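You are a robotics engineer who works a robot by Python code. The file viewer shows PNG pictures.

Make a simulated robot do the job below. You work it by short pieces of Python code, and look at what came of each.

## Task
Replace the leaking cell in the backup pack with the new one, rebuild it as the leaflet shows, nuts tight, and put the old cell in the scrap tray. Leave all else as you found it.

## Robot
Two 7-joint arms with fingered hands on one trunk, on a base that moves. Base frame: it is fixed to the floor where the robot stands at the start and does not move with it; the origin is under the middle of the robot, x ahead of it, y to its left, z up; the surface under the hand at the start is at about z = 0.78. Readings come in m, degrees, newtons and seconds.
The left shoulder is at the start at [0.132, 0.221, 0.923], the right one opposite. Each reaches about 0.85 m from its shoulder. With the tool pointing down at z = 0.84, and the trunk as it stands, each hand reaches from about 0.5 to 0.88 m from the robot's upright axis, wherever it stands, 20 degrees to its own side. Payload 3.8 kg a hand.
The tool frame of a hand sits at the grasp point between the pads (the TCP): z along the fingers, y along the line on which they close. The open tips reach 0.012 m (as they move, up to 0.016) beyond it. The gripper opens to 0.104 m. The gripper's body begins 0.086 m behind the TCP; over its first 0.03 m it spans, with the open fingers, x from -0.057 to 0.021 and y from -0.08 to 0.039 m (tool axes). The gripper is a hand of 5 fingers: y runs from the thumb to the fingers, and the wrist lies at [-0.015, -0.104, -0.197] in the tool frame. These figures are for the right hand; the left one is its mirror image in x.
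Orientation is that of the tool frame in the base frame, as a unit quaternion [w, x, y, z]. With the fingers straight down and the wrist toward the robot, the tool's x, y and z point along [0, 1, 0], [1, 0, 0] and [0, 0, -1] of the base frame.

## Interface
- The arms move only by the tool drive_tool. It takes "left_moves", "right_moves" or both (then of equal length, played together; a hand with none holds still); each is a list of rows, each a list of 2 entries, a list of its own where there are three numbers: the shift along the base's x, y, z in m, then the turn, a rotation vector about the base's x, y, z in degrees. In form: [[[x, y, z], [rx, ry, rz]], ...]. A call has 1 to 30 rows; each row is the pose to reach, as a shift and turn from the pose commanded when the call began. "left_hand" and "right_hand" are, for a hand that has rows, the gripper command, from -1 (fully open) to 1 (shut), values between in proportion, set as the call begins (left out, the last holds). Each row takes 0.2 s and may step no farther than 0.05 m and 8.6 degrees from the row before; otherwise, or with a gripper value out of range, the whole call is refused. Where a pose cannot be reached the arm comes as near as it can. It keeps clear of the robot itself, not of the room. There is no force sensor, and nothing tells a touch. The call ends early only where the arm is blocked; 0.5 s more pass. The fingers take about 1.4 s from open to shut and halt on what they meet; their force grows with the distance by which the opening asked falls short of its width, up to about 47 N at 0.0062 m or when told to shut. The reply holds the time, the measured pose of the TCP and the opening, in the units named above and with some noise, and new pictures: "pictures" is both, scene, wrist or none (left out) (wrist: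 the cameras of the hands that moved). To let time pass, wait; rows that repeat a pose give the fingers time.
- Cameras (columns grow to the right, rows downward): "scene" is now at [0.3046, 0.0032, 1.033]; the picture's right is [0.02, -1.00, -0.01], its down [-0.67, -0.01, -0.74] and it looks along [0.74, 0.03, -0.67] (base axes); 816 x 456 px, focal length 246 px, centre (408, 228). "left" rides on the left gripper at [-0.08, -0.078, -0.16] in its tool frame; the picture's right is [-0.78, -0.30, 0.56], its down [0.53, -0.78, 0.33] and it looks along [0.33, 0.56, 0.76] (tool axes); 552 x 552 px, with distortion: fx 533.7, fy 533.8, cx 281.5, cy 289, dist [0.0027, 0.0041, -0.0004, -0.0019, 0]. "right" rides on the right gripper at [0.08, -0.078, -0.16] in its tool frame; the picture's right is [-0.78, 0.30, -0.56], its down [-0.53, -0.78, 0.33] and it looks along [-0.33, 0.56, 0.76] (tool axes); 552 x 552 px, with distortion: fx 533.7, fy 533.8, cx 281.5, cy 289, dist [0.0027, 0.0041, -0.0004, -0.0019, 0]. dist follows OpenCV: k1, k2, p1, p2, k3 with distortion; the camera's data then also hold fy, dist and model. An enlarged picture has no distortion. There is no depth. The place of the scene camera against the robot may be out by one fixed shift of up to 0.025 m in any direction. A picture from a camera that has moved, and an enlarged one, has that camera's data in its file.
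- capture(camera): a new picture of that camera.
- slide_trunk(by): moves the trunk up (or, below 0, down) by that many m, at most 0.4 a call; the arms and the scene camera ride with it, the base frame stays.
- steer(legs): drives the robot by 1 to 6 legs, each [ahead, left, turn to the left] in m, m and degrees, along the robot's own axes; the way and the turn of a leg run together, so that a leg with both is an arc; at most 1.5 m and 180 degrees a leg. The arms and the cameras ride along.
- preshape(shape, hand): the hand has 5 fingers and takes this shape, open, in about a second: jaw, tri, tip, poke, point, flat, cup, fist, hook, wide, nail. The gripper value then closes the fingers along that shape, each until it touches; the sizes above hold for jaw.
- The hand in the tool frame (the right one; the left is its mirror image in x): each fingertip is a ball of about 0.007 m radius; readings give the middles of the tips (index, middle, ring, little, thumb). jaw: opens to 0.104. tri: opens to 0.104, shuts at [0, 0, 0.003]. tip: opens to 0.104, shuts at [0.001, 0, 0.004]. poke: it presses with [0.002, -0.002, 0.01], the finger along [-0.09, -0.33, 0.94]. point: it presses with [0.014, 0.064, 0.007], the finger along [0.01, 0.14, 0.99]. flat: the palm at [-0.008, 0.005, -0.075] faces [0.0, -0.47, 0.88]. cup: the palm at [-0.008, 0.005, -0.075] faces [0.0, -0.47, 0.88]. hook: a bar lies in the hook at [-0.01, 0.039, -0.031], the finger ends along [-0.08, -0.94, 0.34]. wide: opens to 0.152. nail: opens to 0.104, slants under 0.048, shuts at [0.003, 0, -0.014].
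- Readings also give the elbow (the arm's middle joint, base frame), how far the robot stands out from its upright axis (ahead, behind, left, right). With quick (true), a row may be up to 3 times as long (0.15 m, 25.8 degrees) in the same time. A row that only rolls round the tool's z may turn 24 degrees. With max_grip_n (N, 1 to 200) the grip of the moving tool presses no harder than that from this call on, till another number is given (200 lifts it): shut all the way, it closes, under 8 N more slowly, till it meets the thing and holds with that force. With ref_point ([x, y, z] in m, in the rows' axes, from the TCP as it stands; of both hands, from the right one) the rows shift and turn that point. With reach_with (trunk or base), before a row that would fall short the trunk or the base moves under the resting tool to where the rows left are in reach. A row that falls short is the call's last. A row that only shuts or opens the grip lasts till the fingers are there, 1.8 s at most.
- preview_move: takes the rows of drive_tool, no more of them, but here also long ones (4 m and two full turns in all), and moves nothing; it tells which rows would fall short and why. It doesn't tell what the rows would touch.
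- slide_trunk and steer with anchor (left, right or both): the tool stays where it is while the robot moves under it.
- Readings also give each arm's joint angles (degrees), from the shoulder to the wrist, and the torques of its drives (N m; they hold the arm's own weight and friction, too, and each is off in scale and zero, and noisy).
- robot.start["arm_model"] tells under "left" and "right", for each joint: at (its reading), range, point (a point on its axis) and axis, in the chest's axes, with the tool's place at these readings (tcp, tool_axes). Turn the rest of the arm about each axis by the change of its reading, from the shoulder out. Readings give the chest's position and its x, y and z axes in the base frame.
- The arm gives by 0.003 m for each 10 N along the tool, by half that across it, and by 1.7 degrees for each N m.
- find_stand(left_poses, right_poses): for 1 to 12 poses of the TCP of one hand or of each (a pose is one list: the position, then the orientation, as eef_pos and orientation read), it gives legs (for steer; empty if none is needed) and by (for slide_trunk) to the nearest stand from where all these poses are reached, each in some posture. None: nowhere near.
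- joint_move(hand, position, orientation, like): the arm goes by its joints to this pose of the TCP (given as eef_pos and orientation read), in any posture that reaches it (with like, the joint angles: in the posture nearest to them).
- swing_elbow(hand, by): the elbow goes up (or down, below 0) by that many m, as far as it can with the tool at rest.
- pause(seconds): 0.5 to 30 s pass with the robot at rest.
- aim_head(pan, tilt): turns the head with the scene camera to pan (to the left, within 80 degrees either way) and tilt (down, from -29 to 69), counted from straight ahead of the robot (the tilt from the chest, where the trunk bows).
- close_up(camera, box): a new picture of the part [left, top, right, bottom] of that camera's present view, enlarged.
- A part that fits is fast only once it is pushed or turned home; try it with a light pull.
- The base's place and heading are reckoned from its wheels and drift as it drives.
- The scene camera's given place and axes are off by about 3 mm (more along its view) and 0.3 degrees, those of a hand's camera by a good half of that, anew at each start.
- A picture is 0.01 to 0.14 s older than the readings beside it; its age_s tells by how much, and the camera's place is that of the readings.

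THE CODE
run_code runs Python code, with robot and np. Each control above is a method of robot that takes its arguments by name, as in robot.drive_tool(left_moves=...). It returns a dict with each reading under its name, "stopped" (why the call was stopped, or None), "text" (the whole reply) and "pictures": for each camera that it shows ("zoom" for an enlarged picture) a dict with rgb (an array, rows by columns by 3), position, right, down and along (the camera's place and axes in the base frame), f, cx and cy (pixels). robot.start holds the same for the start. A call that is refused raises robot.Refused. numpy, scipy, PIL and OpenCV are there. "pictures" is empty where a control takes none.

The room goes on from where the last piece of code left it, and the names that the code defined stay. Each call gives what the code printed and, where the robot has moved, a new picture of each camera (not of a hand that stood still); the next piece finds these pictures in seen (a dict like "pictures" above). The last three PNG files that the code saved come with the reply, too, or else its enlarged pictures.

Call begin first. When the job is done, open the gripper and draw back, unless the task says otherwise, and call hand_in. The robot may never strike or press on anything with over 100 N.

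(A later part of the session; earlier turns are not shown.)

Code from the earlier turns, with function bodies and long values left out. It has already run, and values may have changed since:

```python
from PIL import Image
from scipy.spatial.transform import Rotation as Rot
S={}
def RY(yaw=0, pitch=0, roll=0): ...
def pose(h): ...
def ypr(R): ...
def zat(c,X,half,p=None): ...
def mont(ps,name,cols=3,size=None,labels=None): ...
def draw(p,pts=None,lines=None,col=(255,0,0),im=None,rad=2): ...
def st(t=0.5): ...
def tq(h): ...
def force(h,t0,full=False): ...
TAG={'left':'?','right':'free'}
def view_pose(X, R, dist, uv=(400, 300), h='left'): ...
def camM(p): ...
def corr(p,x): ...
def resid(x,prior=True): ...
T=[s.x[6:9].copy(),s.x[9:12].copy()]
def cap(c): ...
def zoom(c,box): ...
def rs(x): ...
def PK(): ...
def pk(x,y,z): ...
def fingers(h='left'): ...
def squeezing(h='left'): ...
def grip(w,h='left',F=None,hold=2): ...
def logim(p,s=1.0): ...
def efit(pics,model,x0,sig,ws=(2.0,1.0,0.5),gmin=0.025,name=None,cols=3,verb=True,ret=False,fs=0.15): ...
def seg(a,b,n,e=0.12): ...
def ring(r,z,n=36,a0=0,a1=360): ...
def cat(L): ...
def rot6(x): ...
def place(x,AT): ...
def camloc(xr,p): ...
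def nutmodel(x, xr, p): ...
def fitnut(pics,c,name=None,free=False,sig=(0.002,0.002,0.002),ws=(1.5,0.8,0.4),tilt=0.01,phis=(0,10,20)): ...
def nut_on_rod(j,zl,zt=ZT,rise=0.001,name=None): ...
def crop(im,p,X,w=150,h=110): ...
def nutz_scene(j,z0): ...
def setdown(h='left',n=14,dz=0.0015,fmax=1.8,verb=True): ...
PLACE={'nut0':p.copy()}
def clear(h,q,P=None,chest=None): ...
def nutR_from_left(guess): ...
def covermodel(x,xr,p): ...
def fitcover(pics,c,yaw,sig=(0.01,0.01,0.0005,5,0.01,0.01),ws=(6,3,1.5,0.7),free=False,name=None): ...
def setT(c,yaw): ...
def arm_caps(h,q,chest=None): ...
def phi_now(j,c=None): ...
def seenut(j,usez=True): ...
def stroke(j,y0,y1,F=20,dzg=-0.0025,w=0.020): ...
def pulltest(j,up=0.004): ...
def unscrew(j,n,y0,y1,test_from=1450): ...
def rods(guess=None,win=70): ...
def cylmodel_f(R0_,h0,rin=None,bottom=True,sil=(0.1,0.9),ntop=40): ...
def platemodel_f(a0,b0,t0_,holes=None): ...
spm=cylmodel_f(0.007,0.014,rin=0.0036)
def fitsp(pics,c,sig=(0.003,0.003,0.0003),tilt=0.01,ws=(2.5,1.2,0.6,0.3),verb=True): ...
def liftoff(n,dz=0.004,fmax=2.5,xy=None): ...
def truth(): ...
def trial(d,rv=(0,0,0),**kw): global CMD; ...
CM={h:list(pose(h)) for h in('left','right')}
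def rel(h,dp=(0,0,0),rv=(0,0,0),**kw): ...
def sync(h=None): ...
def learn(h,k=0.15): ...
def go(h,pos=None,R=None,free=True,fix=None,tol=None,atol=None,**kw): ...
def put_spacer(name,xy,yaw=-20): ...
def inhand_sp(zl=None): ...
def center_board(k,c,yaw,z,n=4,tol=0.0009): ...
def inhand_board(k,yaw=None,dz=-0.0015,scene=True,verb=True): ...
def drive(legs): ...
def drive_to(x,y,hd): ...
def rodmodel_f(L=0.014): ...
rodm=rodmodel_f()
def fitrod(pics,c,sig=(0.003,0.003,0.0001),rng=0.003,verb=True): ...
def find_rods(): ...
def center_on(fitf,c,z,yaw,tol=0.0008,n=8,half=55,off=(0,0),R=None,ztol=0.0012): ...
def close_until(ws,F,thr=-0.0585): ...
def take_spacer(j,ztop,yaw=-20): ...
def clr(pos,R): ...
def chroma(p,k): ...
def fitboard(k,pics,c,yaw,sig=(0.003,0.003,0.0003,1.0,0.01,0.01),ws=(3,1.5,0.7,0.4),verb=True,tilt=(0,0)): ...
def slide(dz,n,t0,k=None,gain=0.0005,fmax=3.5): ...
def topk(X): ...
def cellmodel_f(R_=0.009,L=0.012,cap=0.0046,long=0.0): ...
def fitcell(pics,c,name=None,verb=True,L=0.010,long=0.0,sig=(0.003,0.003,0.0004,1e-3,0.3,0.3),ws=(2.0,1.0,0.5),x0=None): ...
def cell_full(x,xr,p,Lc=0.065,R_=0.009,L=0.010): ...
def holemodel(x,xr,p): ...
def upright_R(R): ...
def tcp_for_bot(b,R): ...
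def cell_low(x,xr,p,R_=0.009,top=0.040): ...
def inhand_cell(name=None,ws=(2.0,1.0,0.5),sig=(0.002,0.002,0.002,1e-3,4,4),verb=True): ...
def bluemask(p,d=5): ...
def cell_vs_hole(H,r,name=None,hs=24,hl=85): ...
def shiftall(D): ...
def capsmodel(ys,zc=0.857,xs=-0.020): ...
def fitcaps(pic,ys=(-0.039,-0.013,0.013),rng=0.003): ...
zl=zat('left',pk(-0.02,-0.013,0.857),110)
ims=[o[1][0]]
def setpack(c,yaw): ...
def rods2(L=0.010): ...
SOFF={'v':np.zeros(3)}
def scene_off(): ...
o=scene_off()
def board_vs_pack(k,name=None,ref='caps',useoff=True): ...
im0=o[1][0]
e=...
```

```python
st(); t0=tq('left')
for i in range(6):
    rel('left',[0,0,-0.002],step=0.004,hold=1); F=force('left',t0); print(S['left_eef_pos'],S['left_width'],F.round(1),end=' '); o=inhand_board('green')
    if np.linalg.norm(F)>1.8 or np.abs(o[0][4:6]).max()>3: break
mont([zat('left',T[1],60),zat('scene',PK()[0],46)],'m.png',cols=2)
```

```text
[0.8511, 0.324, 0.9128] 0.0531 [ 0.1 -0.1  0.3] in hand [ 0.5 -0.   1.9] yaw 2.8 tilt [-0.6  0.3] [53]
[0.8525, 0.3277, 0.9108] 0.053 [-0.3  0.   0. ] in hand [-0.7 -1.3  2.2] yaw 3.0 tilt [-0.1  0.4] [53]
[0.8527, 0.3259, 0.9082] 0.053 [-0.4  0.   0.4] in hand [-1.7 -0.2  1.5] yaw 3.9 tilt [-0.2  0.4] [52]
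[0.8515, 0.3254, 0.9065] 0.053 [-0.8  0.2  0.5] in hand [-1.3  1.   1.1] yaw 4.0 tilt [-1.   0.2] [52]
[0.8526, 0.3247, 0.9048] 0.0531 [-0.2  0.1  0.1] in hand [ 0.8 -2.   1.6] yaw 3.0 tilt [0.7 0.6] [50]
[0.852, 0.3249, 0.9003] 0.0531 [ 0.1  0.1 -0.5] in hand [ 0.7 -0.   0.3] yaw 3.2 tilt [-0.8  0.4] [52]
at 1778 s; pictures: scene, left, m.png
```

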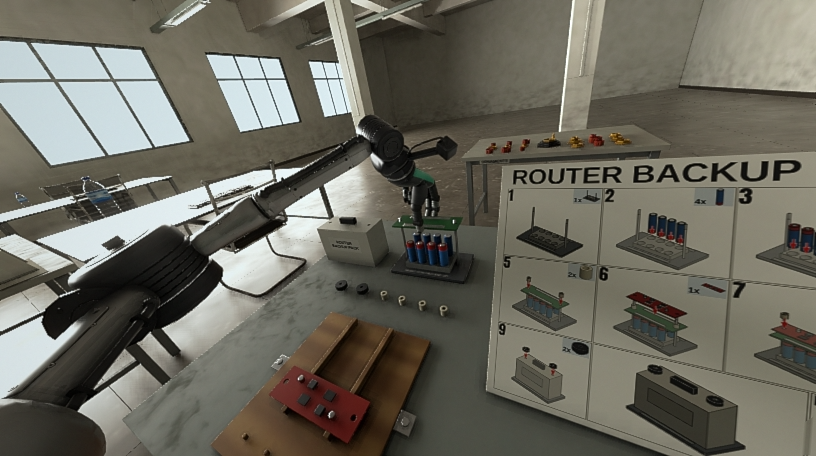

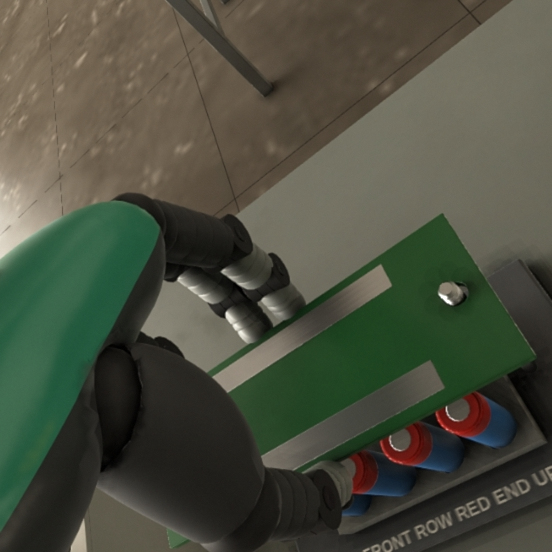

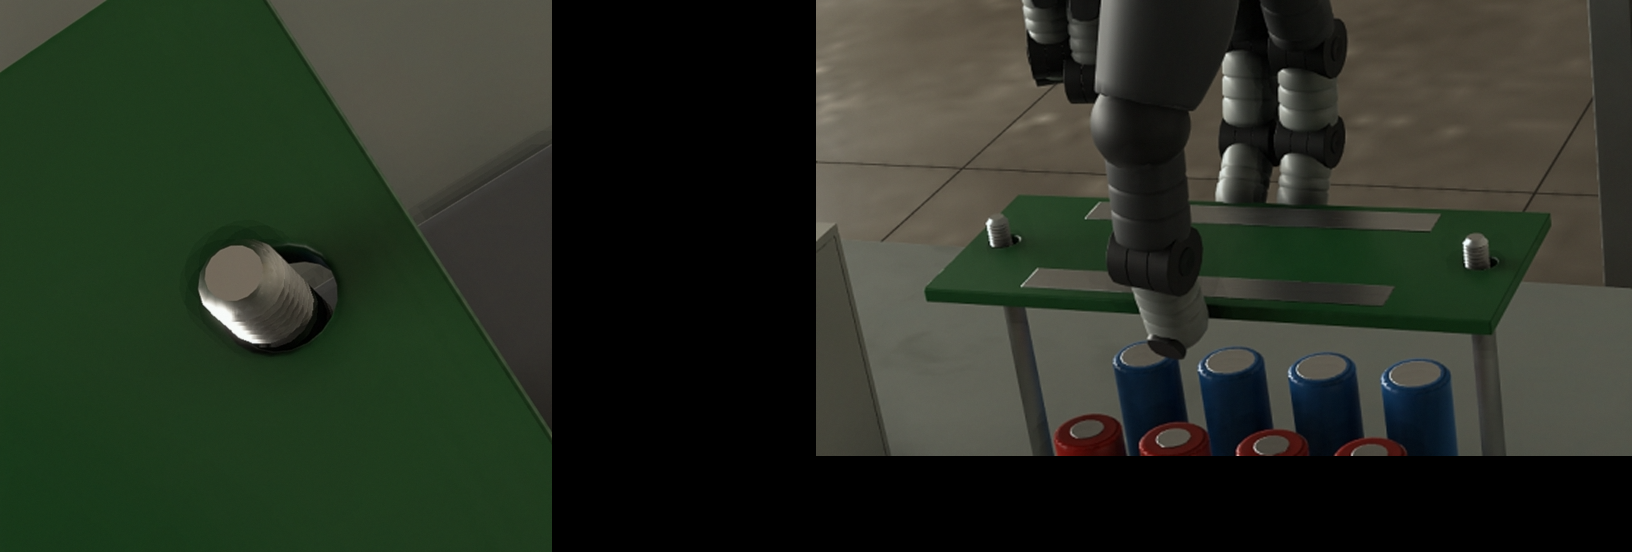

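```python
rel('left',[0,0.0006,0],hold=1)
ok=slide(-0.0045,7,t0,'green'); print(ok)
if ok: print(setdown(n=8,dz=0.0015,fmax=1.6))
st(); print(pose('left')[0]); o=inhand_board('green'); print(o[0])
mont([o[1][0],zat('scene',PK()[0]-[0,0,0.04],50)],'m.png',cols=2)
```

```text
[0.8535, 0.3269, 0.8981] 0.0535 [-0.5  0.   0.3] in hand [-0.5 -0.8  1.4] yaw 3.5 tilt [-0.2  0.2] [57]
    [0.8515, 0.3274, 0.8923] 0.0535 [-0.6 -0.1  0.1] in hand [-1.4  0.5  0.7] yaw 3.6 tilt [-0.1 -0.2] [56]
    [0.8523, 0.3252, 0.8884] 0.0535 [-0.3 -0.  -0.1] in hand [-0.1 -0.4  0.1] yaw 3.6 tilt [-0.  -0.2] [59]
    [0.8542, 0.3266, 0.8848] 0.0535 [-0.3 -0.1 -0.1] in hand [-1.6 -1.8  1.5] yaw 3.4 tilt [-0.5 -0.2] [52]
    [0.8524, 0.3261, 0.8804] 0.0535 [-0.1 -0.1 -0.1] in hand [0.1 0.4 2.7] yaw 3.5 tilt [-0.  -0.1] [53]
    [0.8544, 0.3254, 0.8745] 0.0537 [-1.6  0.3  0.5] in hand [0.5 2.  4.7] yaw 3.7 tilt [0.2 7. ] [56]
    [0.8529, 0.3245, 0.8707] 0.0537 [-0.3  0.4 -0.1] in hand [ 0.5 -1.1  1.3] yaw 3.4 tilt [ 1.1 -0. ] [54]
True
    [0.8536, 0.3263, 0.8682] [-0.6 -0.2  0.3]
    [0.8514, 0.3245, 0.8676] [-0.9 -0.2  0.7]
    [0.8521, 0.3248, 0.8659] [-0.6  0.2  0.4]
    [0.8517, 0.3261, 0.8655] [-0.4 -0.   0.3]
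    [0.8527, 0.3252, 0.8629] [-0.5  0.2  0.5]
    [0.8529, 0.3253, 0.8611] [-0.5 -0.   0.6]
    [0.8528, 0.3257, 0.861] [ 0.  -0.4  0.9]
    [0.8525, 0.3248, 0.8608] [-1.3 -0.2  3.5]
True
[0.8525 0.3247 0.8606]
in hand [ 0.6 -0.4  0.1] yaw 3.6 tilt [-0.4  0. ] [49]
[ 0.852   0.3253  0.8605  3.5929 -0.4009  0.0443]
at 1789 s; pictures: scene, left, m.png
```

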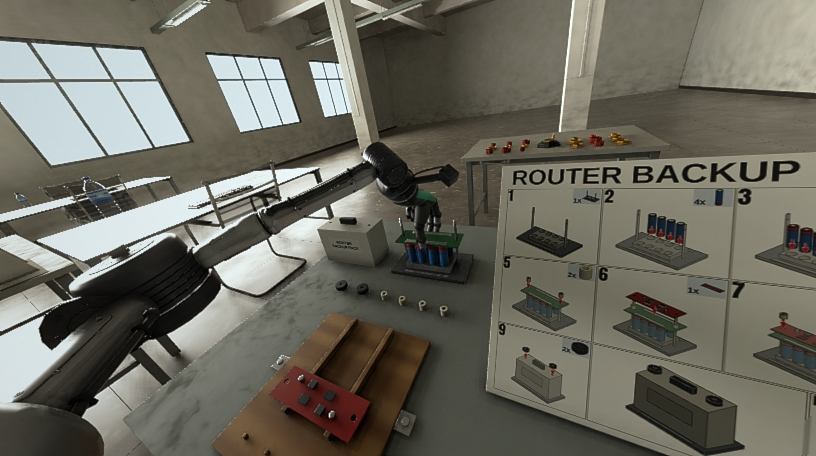

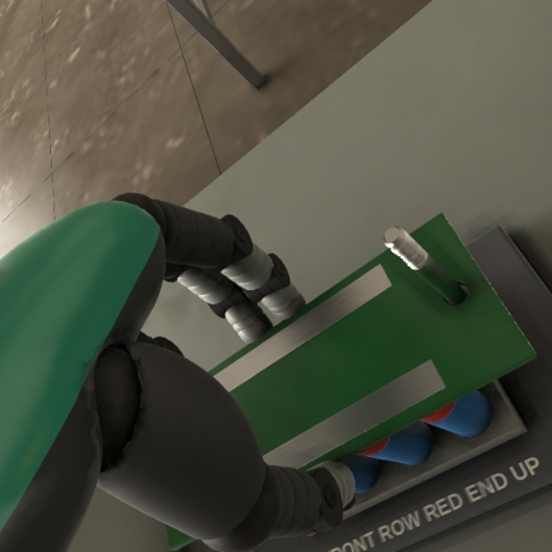

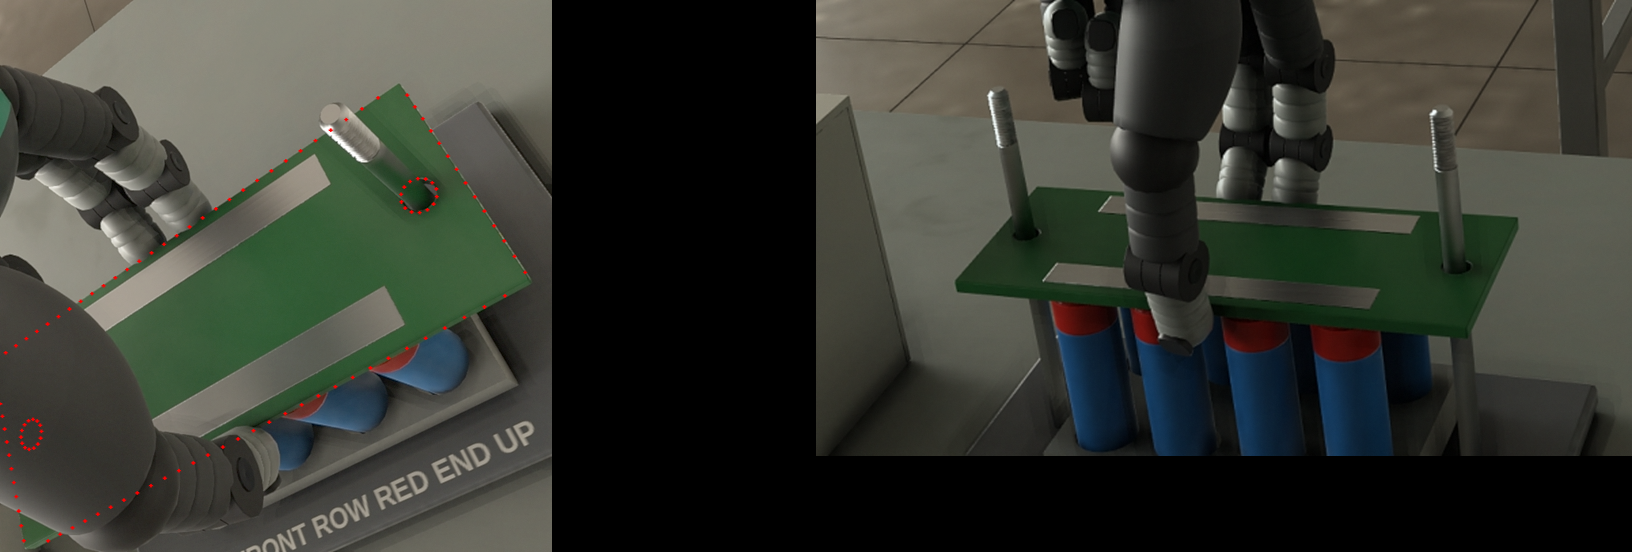

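```python
rel('left',[0,0,0.0012],hold=1); grip(0.074,F=6); st(); print(S['left_width'])
rel('left',[0,0,0.02],step=0.005); rel('left',[0,0,0.07],step=0.012)
go('left',[0.83,0.35,0.97],RY(-15)); Tb=[t.copy() for t in T]; ims=find_rods(); print([(T[j]-Tb[j]).round(4) for j in (0,1)])
o=scene_off()
grip(0.026,F=6)
c=PLACE['s2'].copy(); c[2]=0.7945
go('left',[c[0]+0.02,c[1],0.95],RY(-20),step=0.03); go('left',[c[0],c[1],0.825],RY(-20),step=0.02)
zl=zat('left',c-[0,0,0.005],60); o=fitsp([zl],c,sig=(0.005,0.005,0.0003),ws=(5,2.5,1.2,0.6,0.3))
mont([o[1][0],zat('scene',PK()[0]-[0,0,0.04],50)],'m.png',cols=2)
```

```text
0.0744
rod [0.8478 0.3883 0.9073] [42]
rod [0.8558 0.2585 0.9073] [50]
len 0.1301 (array([0.8518, 0.3234, 0.9073]), np.float64(3.5485382249083304))
[array([ 0.0019, -0.0006,  0.    ]), array([ 0.0018, -0.0007,  0.    ])]
scene offset [-2.2  0.9  0.1] [ 3.58 -0.66 -0.  ] [84]
fit [ 0.7154  0.2872  0.7949 -0.     -0.0005 -0.    ] inliers [95] of [100]
at 1801 s; pictures: scene, left, m.png
```

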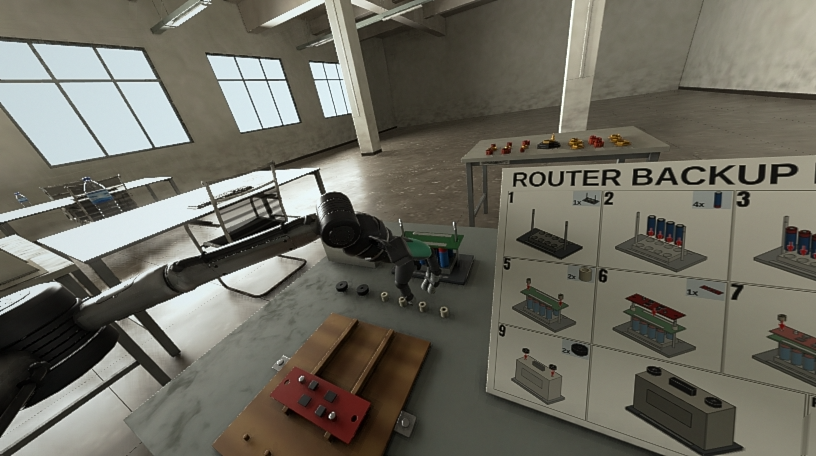

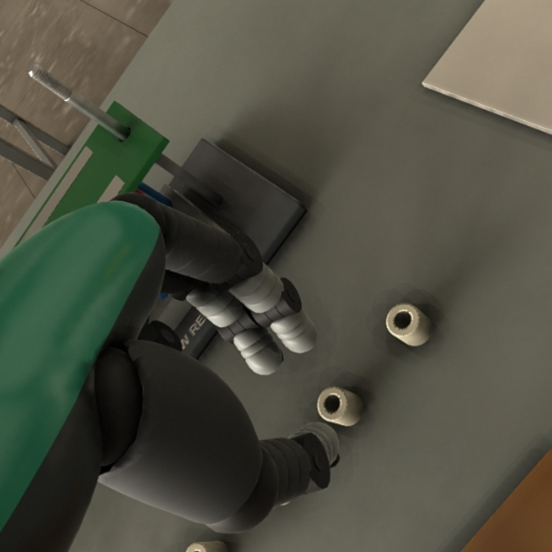

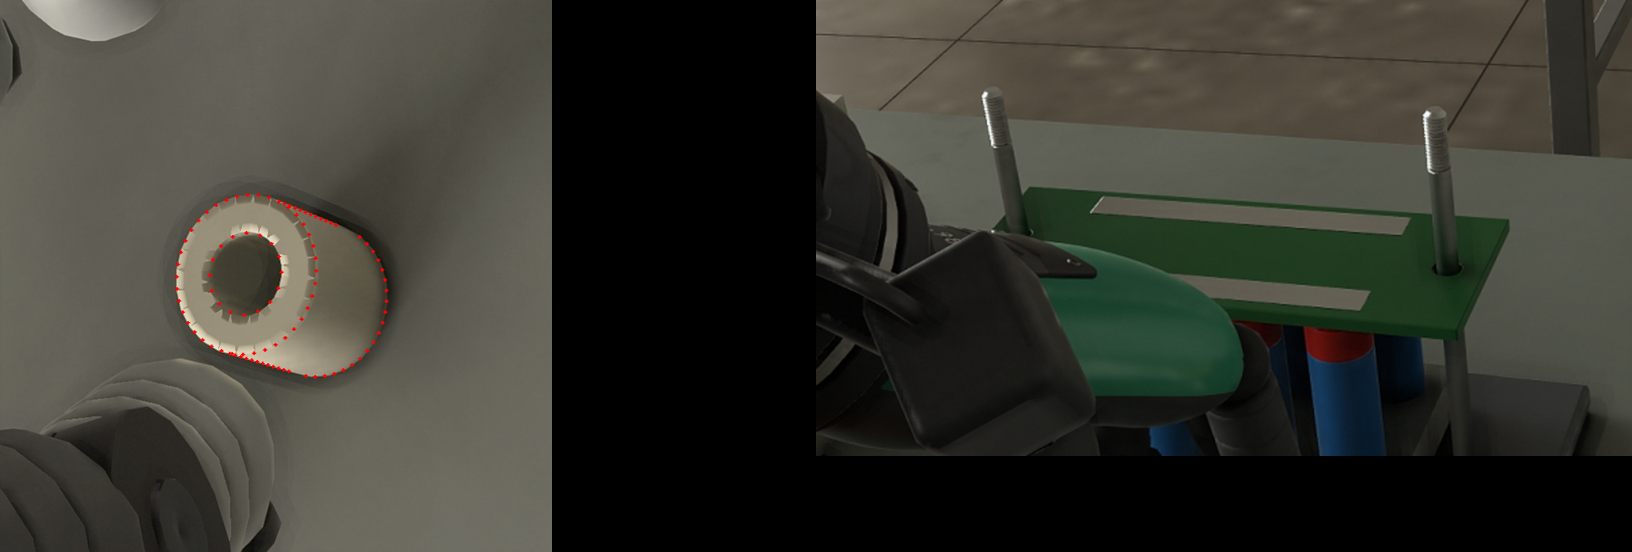

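```python
def grab_spacer(c,yaw=-20):
    c=np.array(c,float); c[2]=0.7945
    go('left',[c[0],c[1],0.806],RY(yaw),step=0.008); TAG['left']='?'
    st(); t0=tq('left'); go('left',[c[0],c[1],0.7955],RY(yaw),step=0.004,free=False); F=force('left',t0); print('   F',F.round(1)); assert np.linalg.norm(F)<2.5
    c,o=center_on(fitsp,c,0.7950,yaw,n=6); t0=tq('left')
    grip(0.016,hold=1); ok=close_until((0.0095,0.006),6); grip(0.003,F=6); st(); print(ok,force('left',t0).round(1),S['left_width'],fingers(),squeezing())
    rel('left',[0,0,0.012],step=0.004); st(); o=inhand_sp(); return o
o=grab_spacer(o[0][:3])
rel('left',[0,0,0.05],step=0.01); st(); o=inhand_sp(); print(S['left_width'],fingers(),squeezing())
mont([o[1][0],zat('scene',pose('left')[0],20)],'m.png',cols=2)
```

```text
F [ 0.2 -0.1 -0.1]
   e [ 0.7 -0.4 -2.2] [95]   e [ 1.8 -1.  -0.2] [97]   e [-1.9 -0.7  1.1] [97]   e [ 0.4  2.2 -0.7] [97]   e [-0.6  1.8 -0.3] [98]   e [-0.5  0.4  1.6] [98]
   close 0.0095 0.0097 [[-0.0088, 0.0125, 0.0044], [0.0087, 0.0121, 0.0033], [-0.0004, -0.0097, 0.0021]] -0.062
True [ 0.1 -0.   0. ] 0.0099 [[-0.0086, 0.011, 0.004], [0.0076, 0.0105, 0.0038], [-0.0004, -0.0097, 0.0021]] -0.0628
in hand [0.8 4.  0.9] tilt [0.9 1.6] [62]
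in hand [ 0.   3.6 -0.1] tilt [0.5 2.4] [66]
0.0092 [[-0.0086, 0.011, 0.004], [0.0076, 0.0105, 0.0038], [0.0003, -0.01, 0.0022]] -0.0628
at 1818 s; pictures: scene, left, m.png
```

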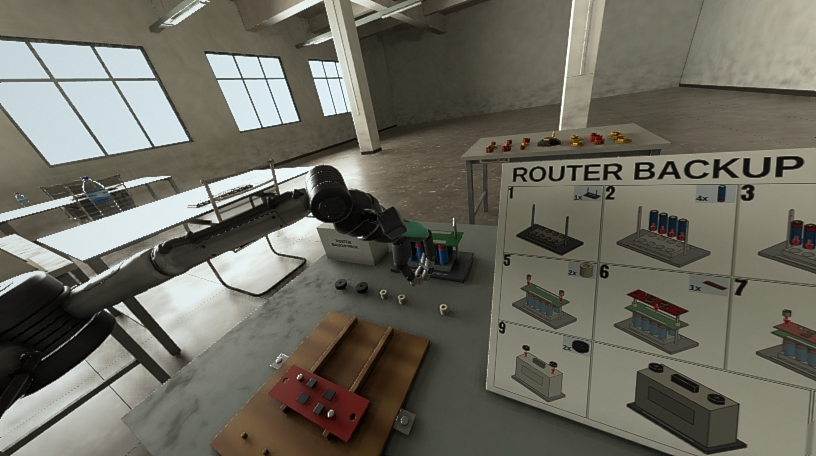

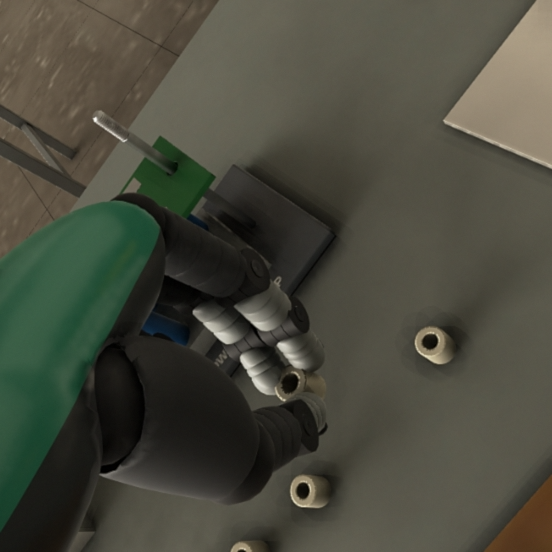

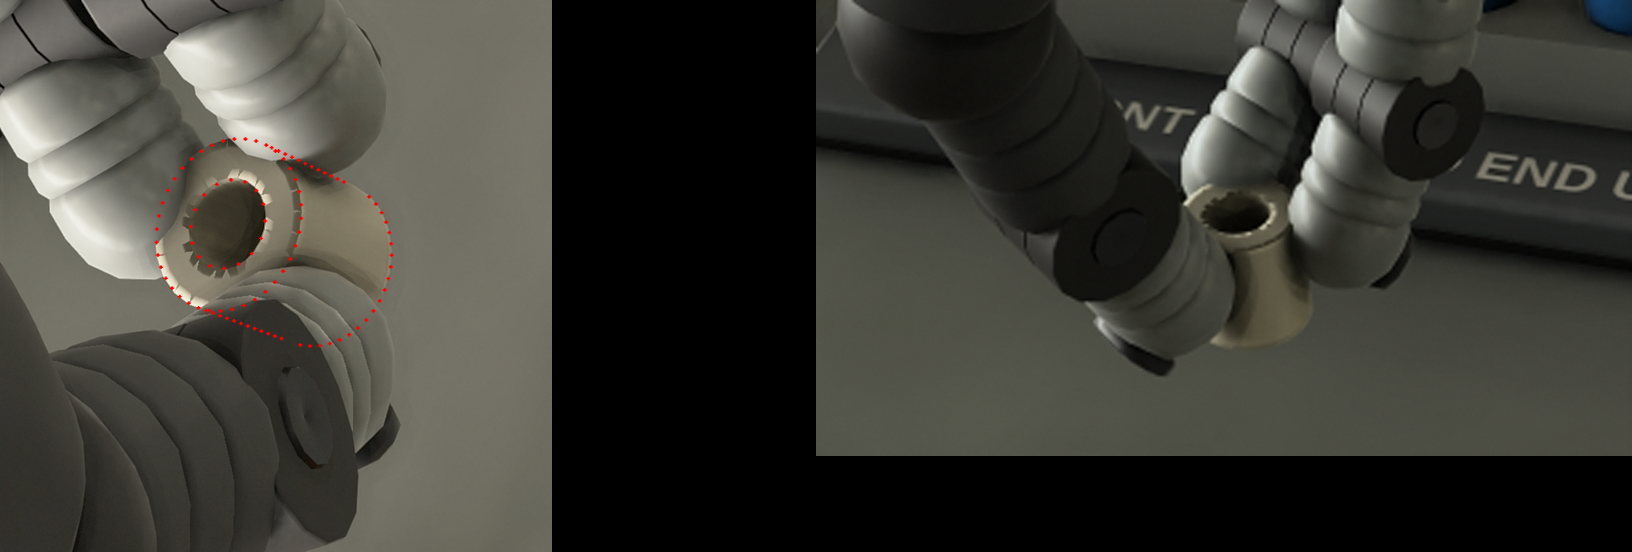

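```python
rel('left',[0,0,0.09],step=0.015)
YS=-35
def sp_off(R): return R.apply([0.0003,0.0025,0])
j=0; R=RY(YS); off=sp_off(R)
go('left',[T[j][0]-off[0],T[j][1]-off[1],0.945],R,step=0.012); o=inhand_sp()
zl=zat('left',T[j]+[0,0,0.005],80); zs=zat('scene',T[j]+[0,0,0.012],22)
mont([draw(zl,[T[j],T[j]-[0,0,0.014]]),draw(zs,[T[j]+SOFF['v'],T[j]+SOFF['v']-[0,0,0.014]])],'m.png',cols=2)
```

```text
in hand [2.2 2.8 0.3] tilt [1.2 2. ] [60]
at 1824 s; pictures: scene, left, m.png
```

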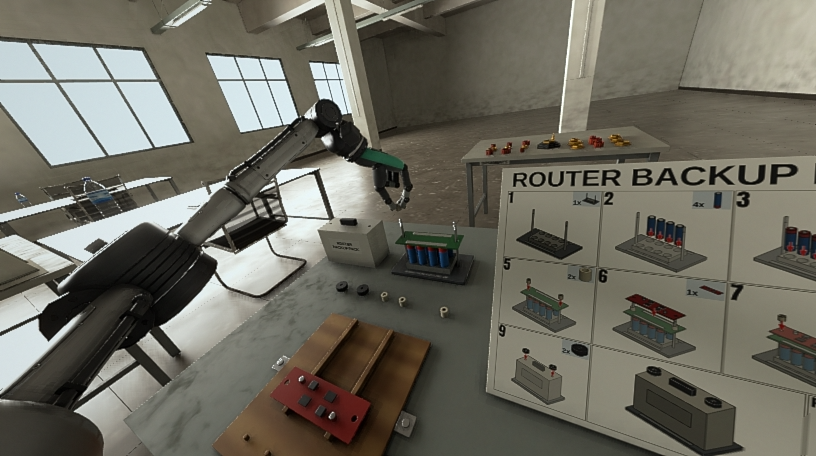

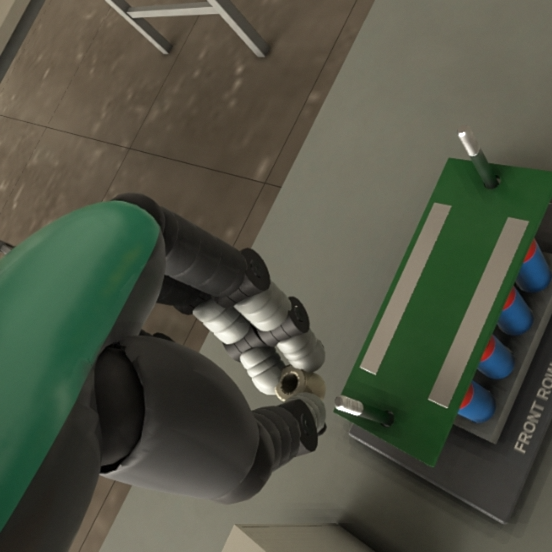

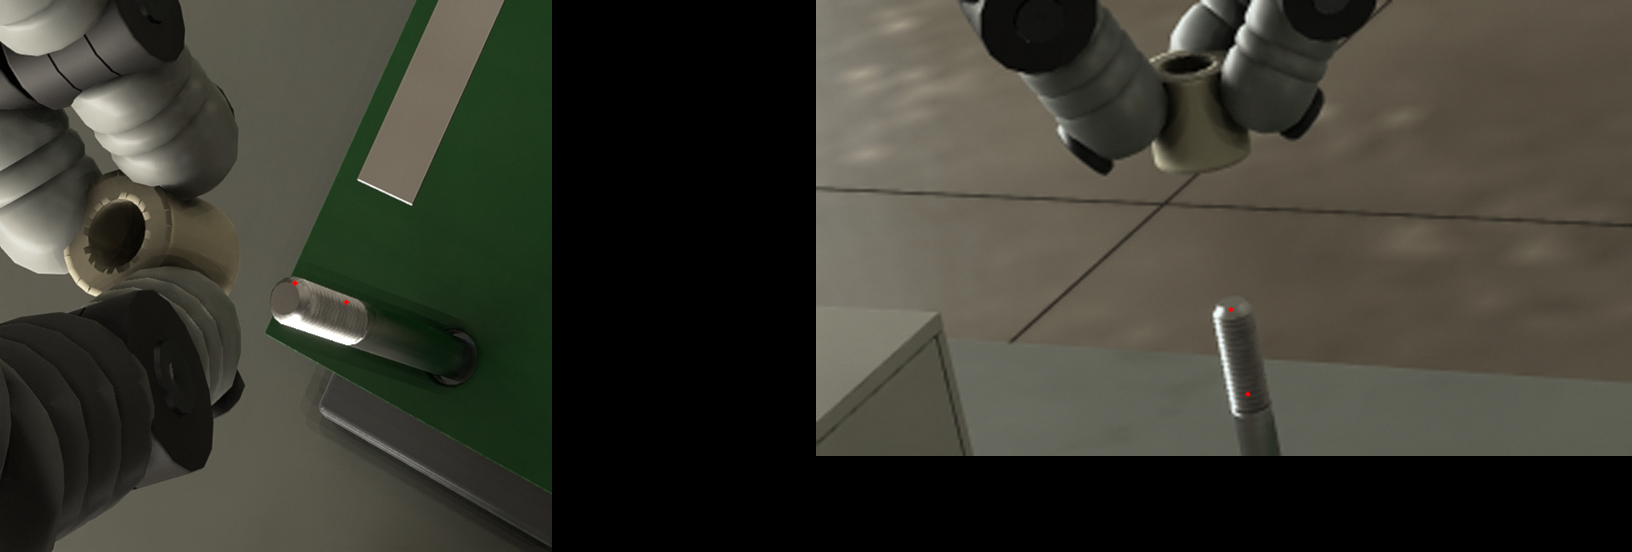

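```python
def rodt(x,xr,p):
    Lt=x[6] if len(x)>6 else RODL; c=camloc(xr,p); a=np.degrees(np.arctan2(c[1],c[0]))
    Ls=[ring(0.00185,0,14),ring(0.003,-0.0012,8,a+105,a+265),ring(0.003,-Lt,14,a-70,a+80)]
    for s in(-90,90):
        v=0.003*np.array([np.cos(np.radians(a+s)),np.sin(np.radians(a+s)),0]); Ls.append(seg(v-[0,0,0.002],v-[0,0,Lt-0.001],12,0)); Ls.append(seg(v-[0,0,Lt+0.002],v-[0,0,Lt+0.010],6,0))
    return place(x,cat(Ls))
RODL=0.016
oo=fitrod([zl],T[0]); 
for L0 in (0.015,0.016,0.017):
    x,ims,inl=efit([zl],rodt,[*oo[0][:3],0,0,0,L0],(0.001,0.001,1e-5,1e-3,1e-3,1e-3,0.002),ws=(1,0.5,0.3),ret=True)
oo=fitrod([zs],T[0]+SOFF['v'],sig=(0.001,0.003,0.003),rng=0.001)
for L0 in (0.015,0.016,0.017):
    x,ims2,inl=efit([zs],rodt,[*oo[0][:3],0,0,0,L0],(0.001,0.001,0.001,1e-3,1e-3,1e-3,0.002),ws=(1,0.5,0.3),ret=True)
mont(ims+ims2,'m.png',cols=2)
```

```text
rod [0.8479 0.3905 0.9073] [51]
fit [ 0.8479  0.3905  0.9073 -0.      0.      0.      0.0172] inliers [69] of [72]
fit [ 0.8479  0.3905  0.9073 -0.      0.      0.      0.0172] inliers [69] of [72]
fit [ 0.8479  0.3905  0.9073 -0.      0.      0.      0.0172] inliers [69] of [72]
rod [0.8449 0.3886 0.9068] [46]
fit [ 0.8452  0.3888  0.9066 -0.     -0.     -0.      0.0149] inliers [64] of [72]
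fit [ 0.8452  0.3888  0.9067 -0.     -0.     -0.      0.0149] inliers [63] of [72]
fit [ 0.8451  0.3887  0.9066 -0.     -0.     -0.      0.0169] inliers [50] of [72]
at 1824 s; pictures: m.png
```

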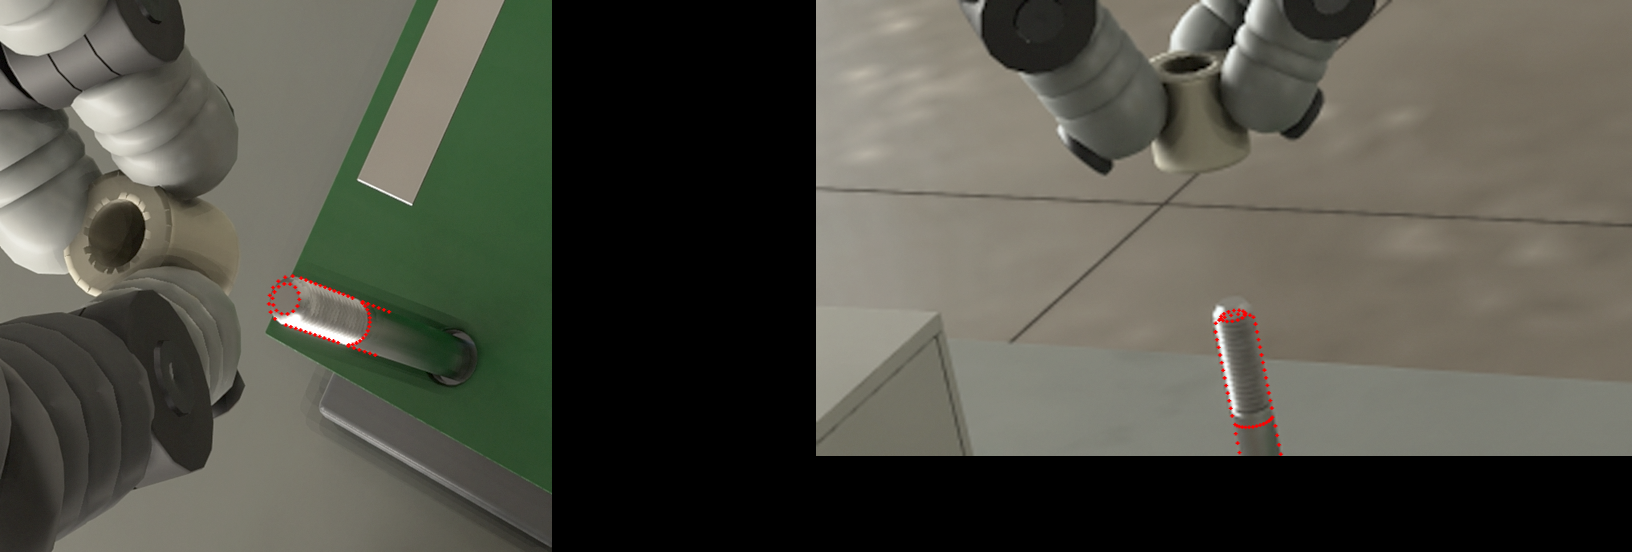

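```python
RODL=0.0172
def fitrodt(pic,c,starts,sig,ws=(1.5,0.7,0.35)):
    best=None
    for d in starts:
        o=efit([pic],rodt,[*(np.array(c)+d),0,0,0],[*sig,1e-3,1e-3,1e-3],ws=ws,ret=True,verb=False)
        if best is None or o[2][0]>best[2][0]: best=o
    return best
G9=[(dx,dy,0) for dx in(0,-0.002,0.002) for dy in(0,-0.002,0.002)]
GS=[(0,dy,dz) for dy in(0,-0.0015,0.0015) for dz in(0,0.002,-0.002)]
WOFF={'v':np.zeros(3)}
def sp_low(x,xr,p):   # spacer: top rings, bottom arc, silhouettes
    return spm(x,xr,p)
def part_vs_rod(j,model,h,x_tool,name=None,hl=75,hs=20,tsig=3,phis=(0,)):
    st(); p,R=pose('left'); top=p+R.apply(x_tool)
    mid=(T[j]+top)/2-[0,0,0.008]
    zl=zat('left',mid,hl); zs=zat('scene',mid+[0,0,0.002],hs)
    a=fitrodt(zl,T[j]+WOFF['v'],G9,(0.003,0.003,1e-5)); b=fitrodt(zs,T[j]+SOFF['v'],GS,(0.0005,0.003,0.003))
    da=a[0][:3]-T[j]; db=b[0][:3]-T[j]
    if a[2][0]>=30: WOFF['v']=da
    if b[2][0]>=40: SOFF['v']=db*[0,1,1]+[SOFF['v'][0],0,0]
    zl['position']=np.array(zl['position'])-da; zs['position']=np.array(zs['position'])-db
    best=None
    for d in [(0,0,0),(0.0015,0,0),(-0.0015,0,0),(0,0.0015,0),(0,-0.0015,0),(0,0,0.0015),(0,0,-0.0015)]:
      for ph in phis:
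        o=efit([zl,zs],model,[*(top-da+d),ph,0,0],[0.003,0.003,0.003,1e-3 if len(phis)==1 else 20,tsig,tsig],ws=(1.8,0.9,0.45),ret=True,verb=False)
        if best is None or sum(o[2])>sum(best[2]): best=o
    x=best[0]; ax=rot6(x).apply([0,0,1]); bot=x[:3]-ax*h
    print('rod seen',(da*1000).round(1),a[2],(db*1000).round(1),b[2],'| bottom-tip mm',((bot-T[j])*1000).round(1),'tilt',x[4:6].round(1),best[2],'w',S['left_width'])
    if name:
        ims=[]
        for z_,im in zip((zl,zs),best[1]):
            A=rodt(np.r_[T[j],0,0,0],np.r_[T[j],0,0,0],z_)[0]; ims.append(draw(z_,A,im=im,col=(0,255,0),rad=1))
        mont(ims,name,cols=2)
    return bot-T[j],x
XSP=np.array([0.0005,0.003,0.0003])
WOFF['v']=np.array([0,0.002,0]); SOFF['v']=np.array([-0.002,0.0005,0.001])
e,x=part_vs_rod(0,spm,0.014,XSP,'m.png',hl=85,hs=26)
```

```text
rod seen [0.1 2.3 0. ] [66] [-1.8  1.   1. ] [62] | bottom-tip mm [ 0.1  0.  23.5] tilt [1.3 2.5] [58, 65] w 0.0089
at 1824 s; pictures: scene, m.png
```

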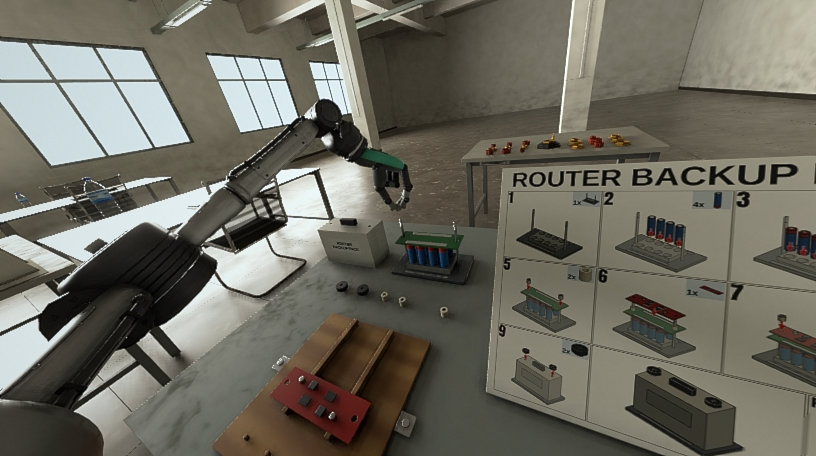

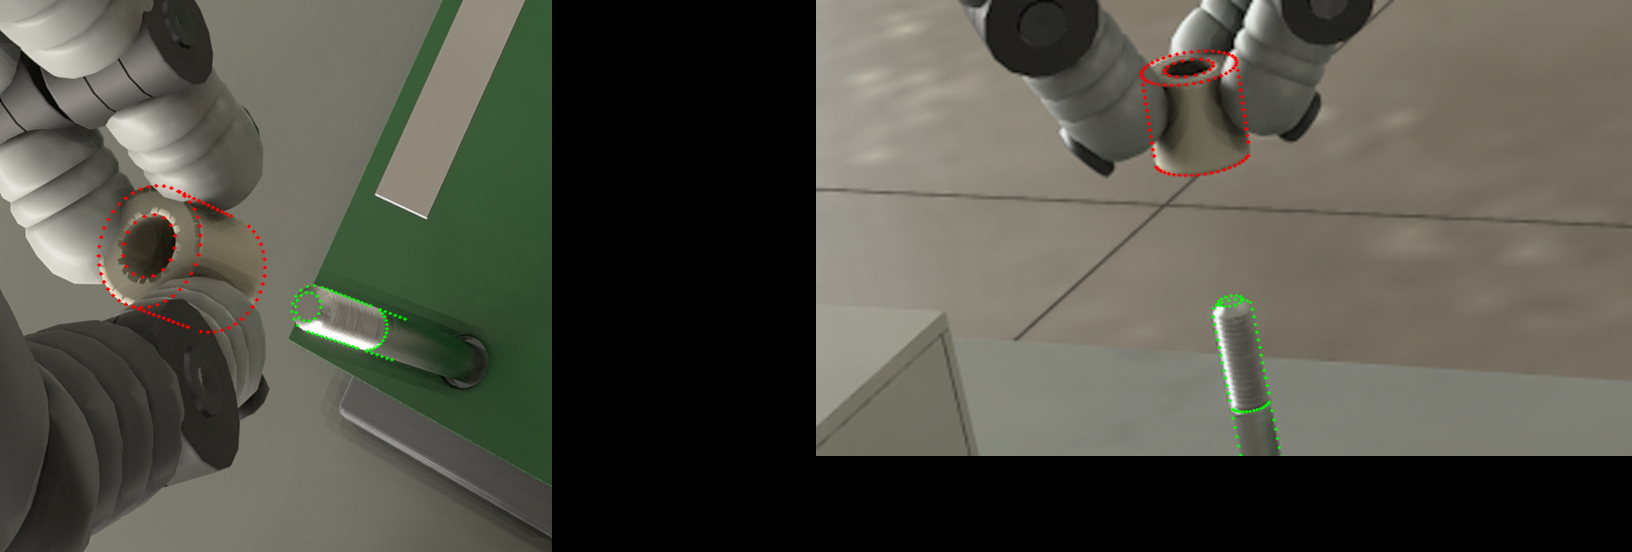

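```python
def approach(j,model,h,xt,e,x,gap=0.002,tol=0.0005,n=7,level=True,**kw):
    for i in range(n):
        if i==0 and level:
            rv=np.array([-x[4],-x[5],0]); R=pose('left')[1]; b=R.apply(xt)-[0,0,h]; db=np.cross(np.radians(rv),b)
        else: rv=np.zeros(3); db=np.zeros(3)
        k=1.0 if i==0 else 0.7; dz=-(e[2]-gap-(0.002 if i==0 and e[2]>0.01 else 0))
        rel('left',np.r_[-e[:2]*k,dz*(1 if i==0 else 0.8)]-db,rv=rv,step=0.005,hold=1)
        e,x=part_vs_rod(j,model,h,xt,'m.png',**kw)
        if np.linalg.norm(e[:2])<tol and e[2]<gap+0.0012: break
    return e,x
e,x=approach(0,spm,0.014,XSP,e,x)
```

```text
rod seen [-0.2  2.6  0. ] [49] [-1.8  0.9  1.3] [63] | bottom-tip mm [-0.8 -2.1  4.5] tilt [-1.3  0.8] [56, 64] w 0.0086
rod seen [1.  2.2 0. ] [44] [-1.7  1.   0.9] [58] | bottom-tip mm [-3.1 -3.   3.8] tilt [-1.4  0.6] [27, 57] w 0.0086
rod seen [0.  1.8 0. ] [47] [-1.8  0.9 -0.9] [58] | bottom-tip mm [-0.5  0.9  3.2] tilt [-2.5  1.3] [37, 60] w 0.0086
rod seen [-1.9  2.7  0. ] [47] [-1.6  1.   0.4] [58] | bottom-tip mm [4.8 1.5 0.3] tilt [-2.3  0.2] [51, 53] w 0.0086
rod seen [-3.8  1.5 -0. ] [46] [-1.8  0.9 -0.8] [58] | bottom-tip mm [4.  0.9 1.5] tilt [-2.3  1.5] [57, 44] w 0.0086
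rod seen [-6.5  1.6 -0. ] [44] [-1.9  0.9 -1.9] [57] | bottom-tip mm [3.9 1.3 1.2] tilt [-1.3  1.4] [57, 39] w 0.0086
rod seen [-8.8  2.6 -0. ] [42] [-1.9  0.8 -2.7] [55] | bottom-tip mm [ 0.9 -1.5  2.4] tilt [-0.   4.9] [55, 38] w 0.0087
at 1832 s; pictures: scene, left, m.png
```

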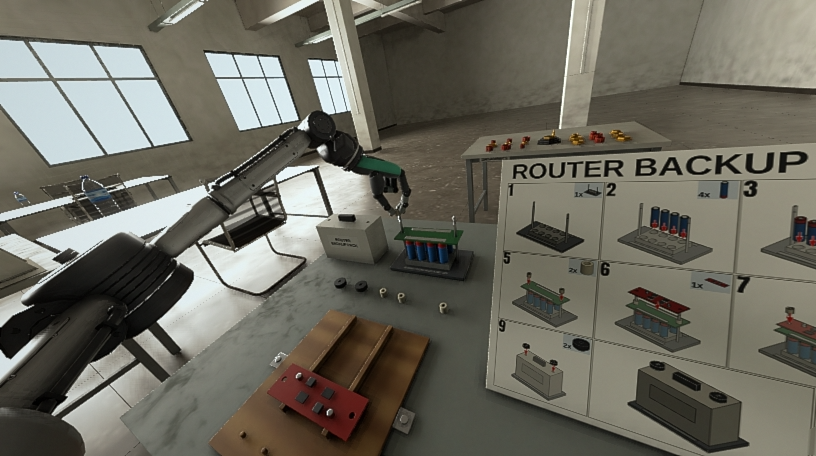

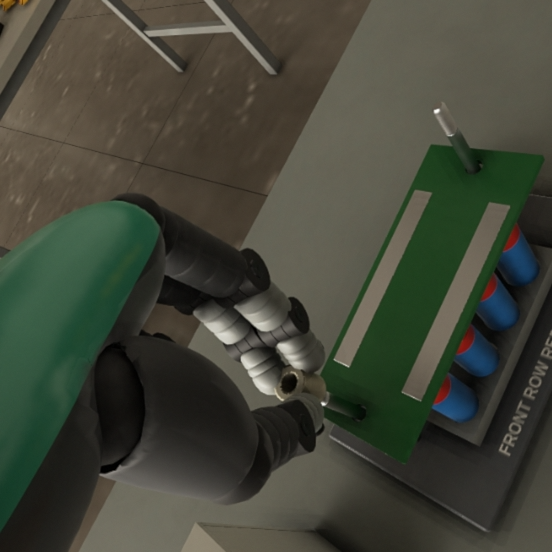

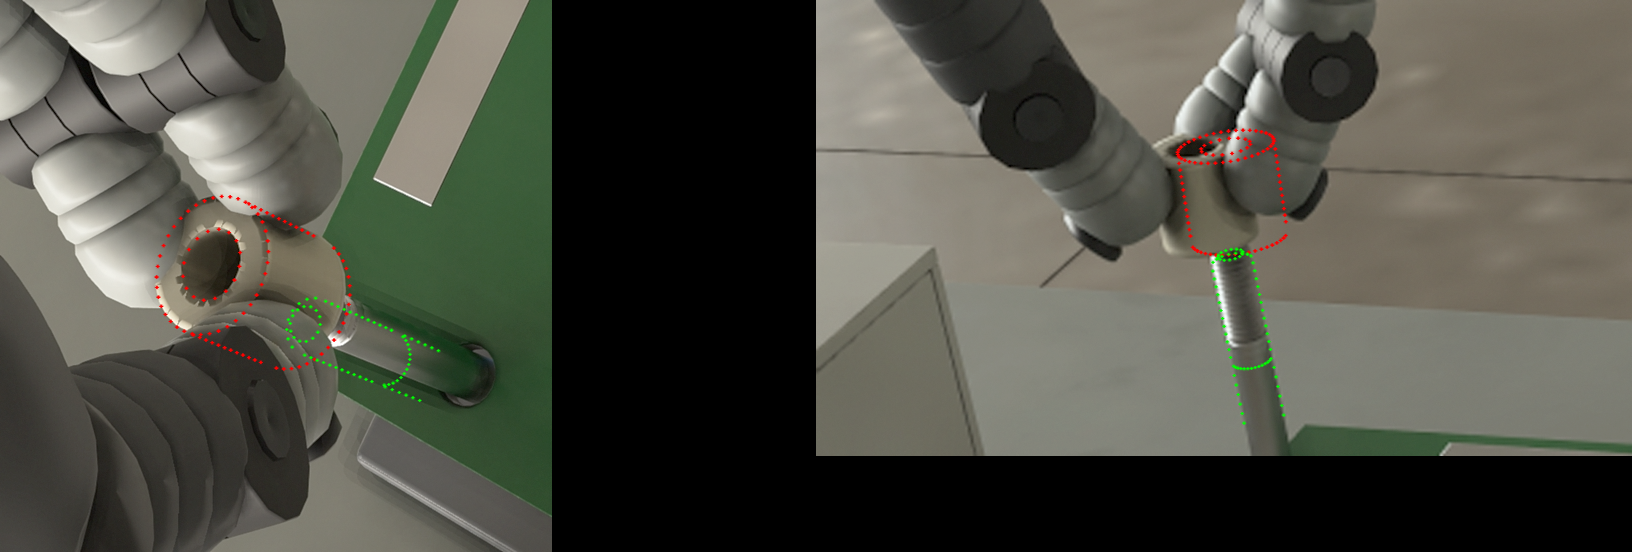

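```python
rel('left',[0,0,0.008],step=0.004); 
R=CM['left'][1]; off=R.apply(XSP)
go('left',[T[0][0]-off[0],T[0][1]-off[1]+0.001,0.945],None,step=0.006,free=False); o=inhand_sp()
WOFF['v']=np.array([0,0.002,0]); SOFF['v']=np.array([-0.0018,0.001,0.001])
BREF={}
def board_at(pic,j,k,x0):
    best=None
    for d in[(0,0),(0.002,0),(-0.002,0),(0,0.002),(0,-0.002)]:
        o=fitboard(k,[pic],x0[:3]+np.r_[d,0],x0[3],sig=(0.003,0.003,1e-5,0.5,1e-3,1e-3),ws=(2,1,0.5),verb=False)
        if best is None or o[2][0]>best[2][0]: best=o
        if d==(0,0) and o[2][0]>=55: break
    return best[0][:3]+rot6(best[0]).apply([0,0.065*(1 if j==0 else -1),0]),best
def wide_pic(j,zb):
    c,yaw=PK(); return zat('left',np.r_[T[j][:2]*0.7+c[:2]*0.3,zb+0.012],150)
def ref_calib(j,k,zb):
    st(); zl=zat('left',T[j]-[0,0,0.005],60); a=fitrodt(zl,T[j]+WOFF['v'],G9,(0.003,0.003,1e-5)); da=a[0][:3]-T[j]
    zw=wide_pic(j,zb); c,yaw=PK(); zw['position']=np.array(zw['position'])-da
    h,o=board_at(zw,j,k,np.r_[c[:2],zb,yaw]); BREF.update(h=h,x=o[0].copy(),k=k,zb=zb,j=j); WOFF['v']=da
    zs=zat('scene',T[j]-[0,0,0.005],14); b=fitrodt(zs,T[j]+SOFF['v'],GS,(0.0002,0.003,0.003)); SOFF['v']=b[0][:3]-T[j]
    print('calib wrist',(da*1000).round(1),a[2],'scene',(SOFF['v']*1000).round(1),b[2],'hole-rod',((h-T[j])[:2]*1000).round(1),o[0][3].round(2),o[2])
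    assert a[2][0]>=52 and b[2][0]>=50 and o[2][0]>=30
    return [a[1][0],o[1][0],b[1][0]]
mont(ref_calib(0,'green',0.8602),'m.png',cols=3,size=600)
```

```text
in hand [1.5 3.3 0.8] tilt [0.7 0.6] [55]
calib wrist [ 0.3  1.9 -0. ] [67] scene [-1.8  1.   1.1] [58] hole-rod [-1.2 -0.6] 3.39 [60]
at 1835 s; pictures: scene, left, m.png
```

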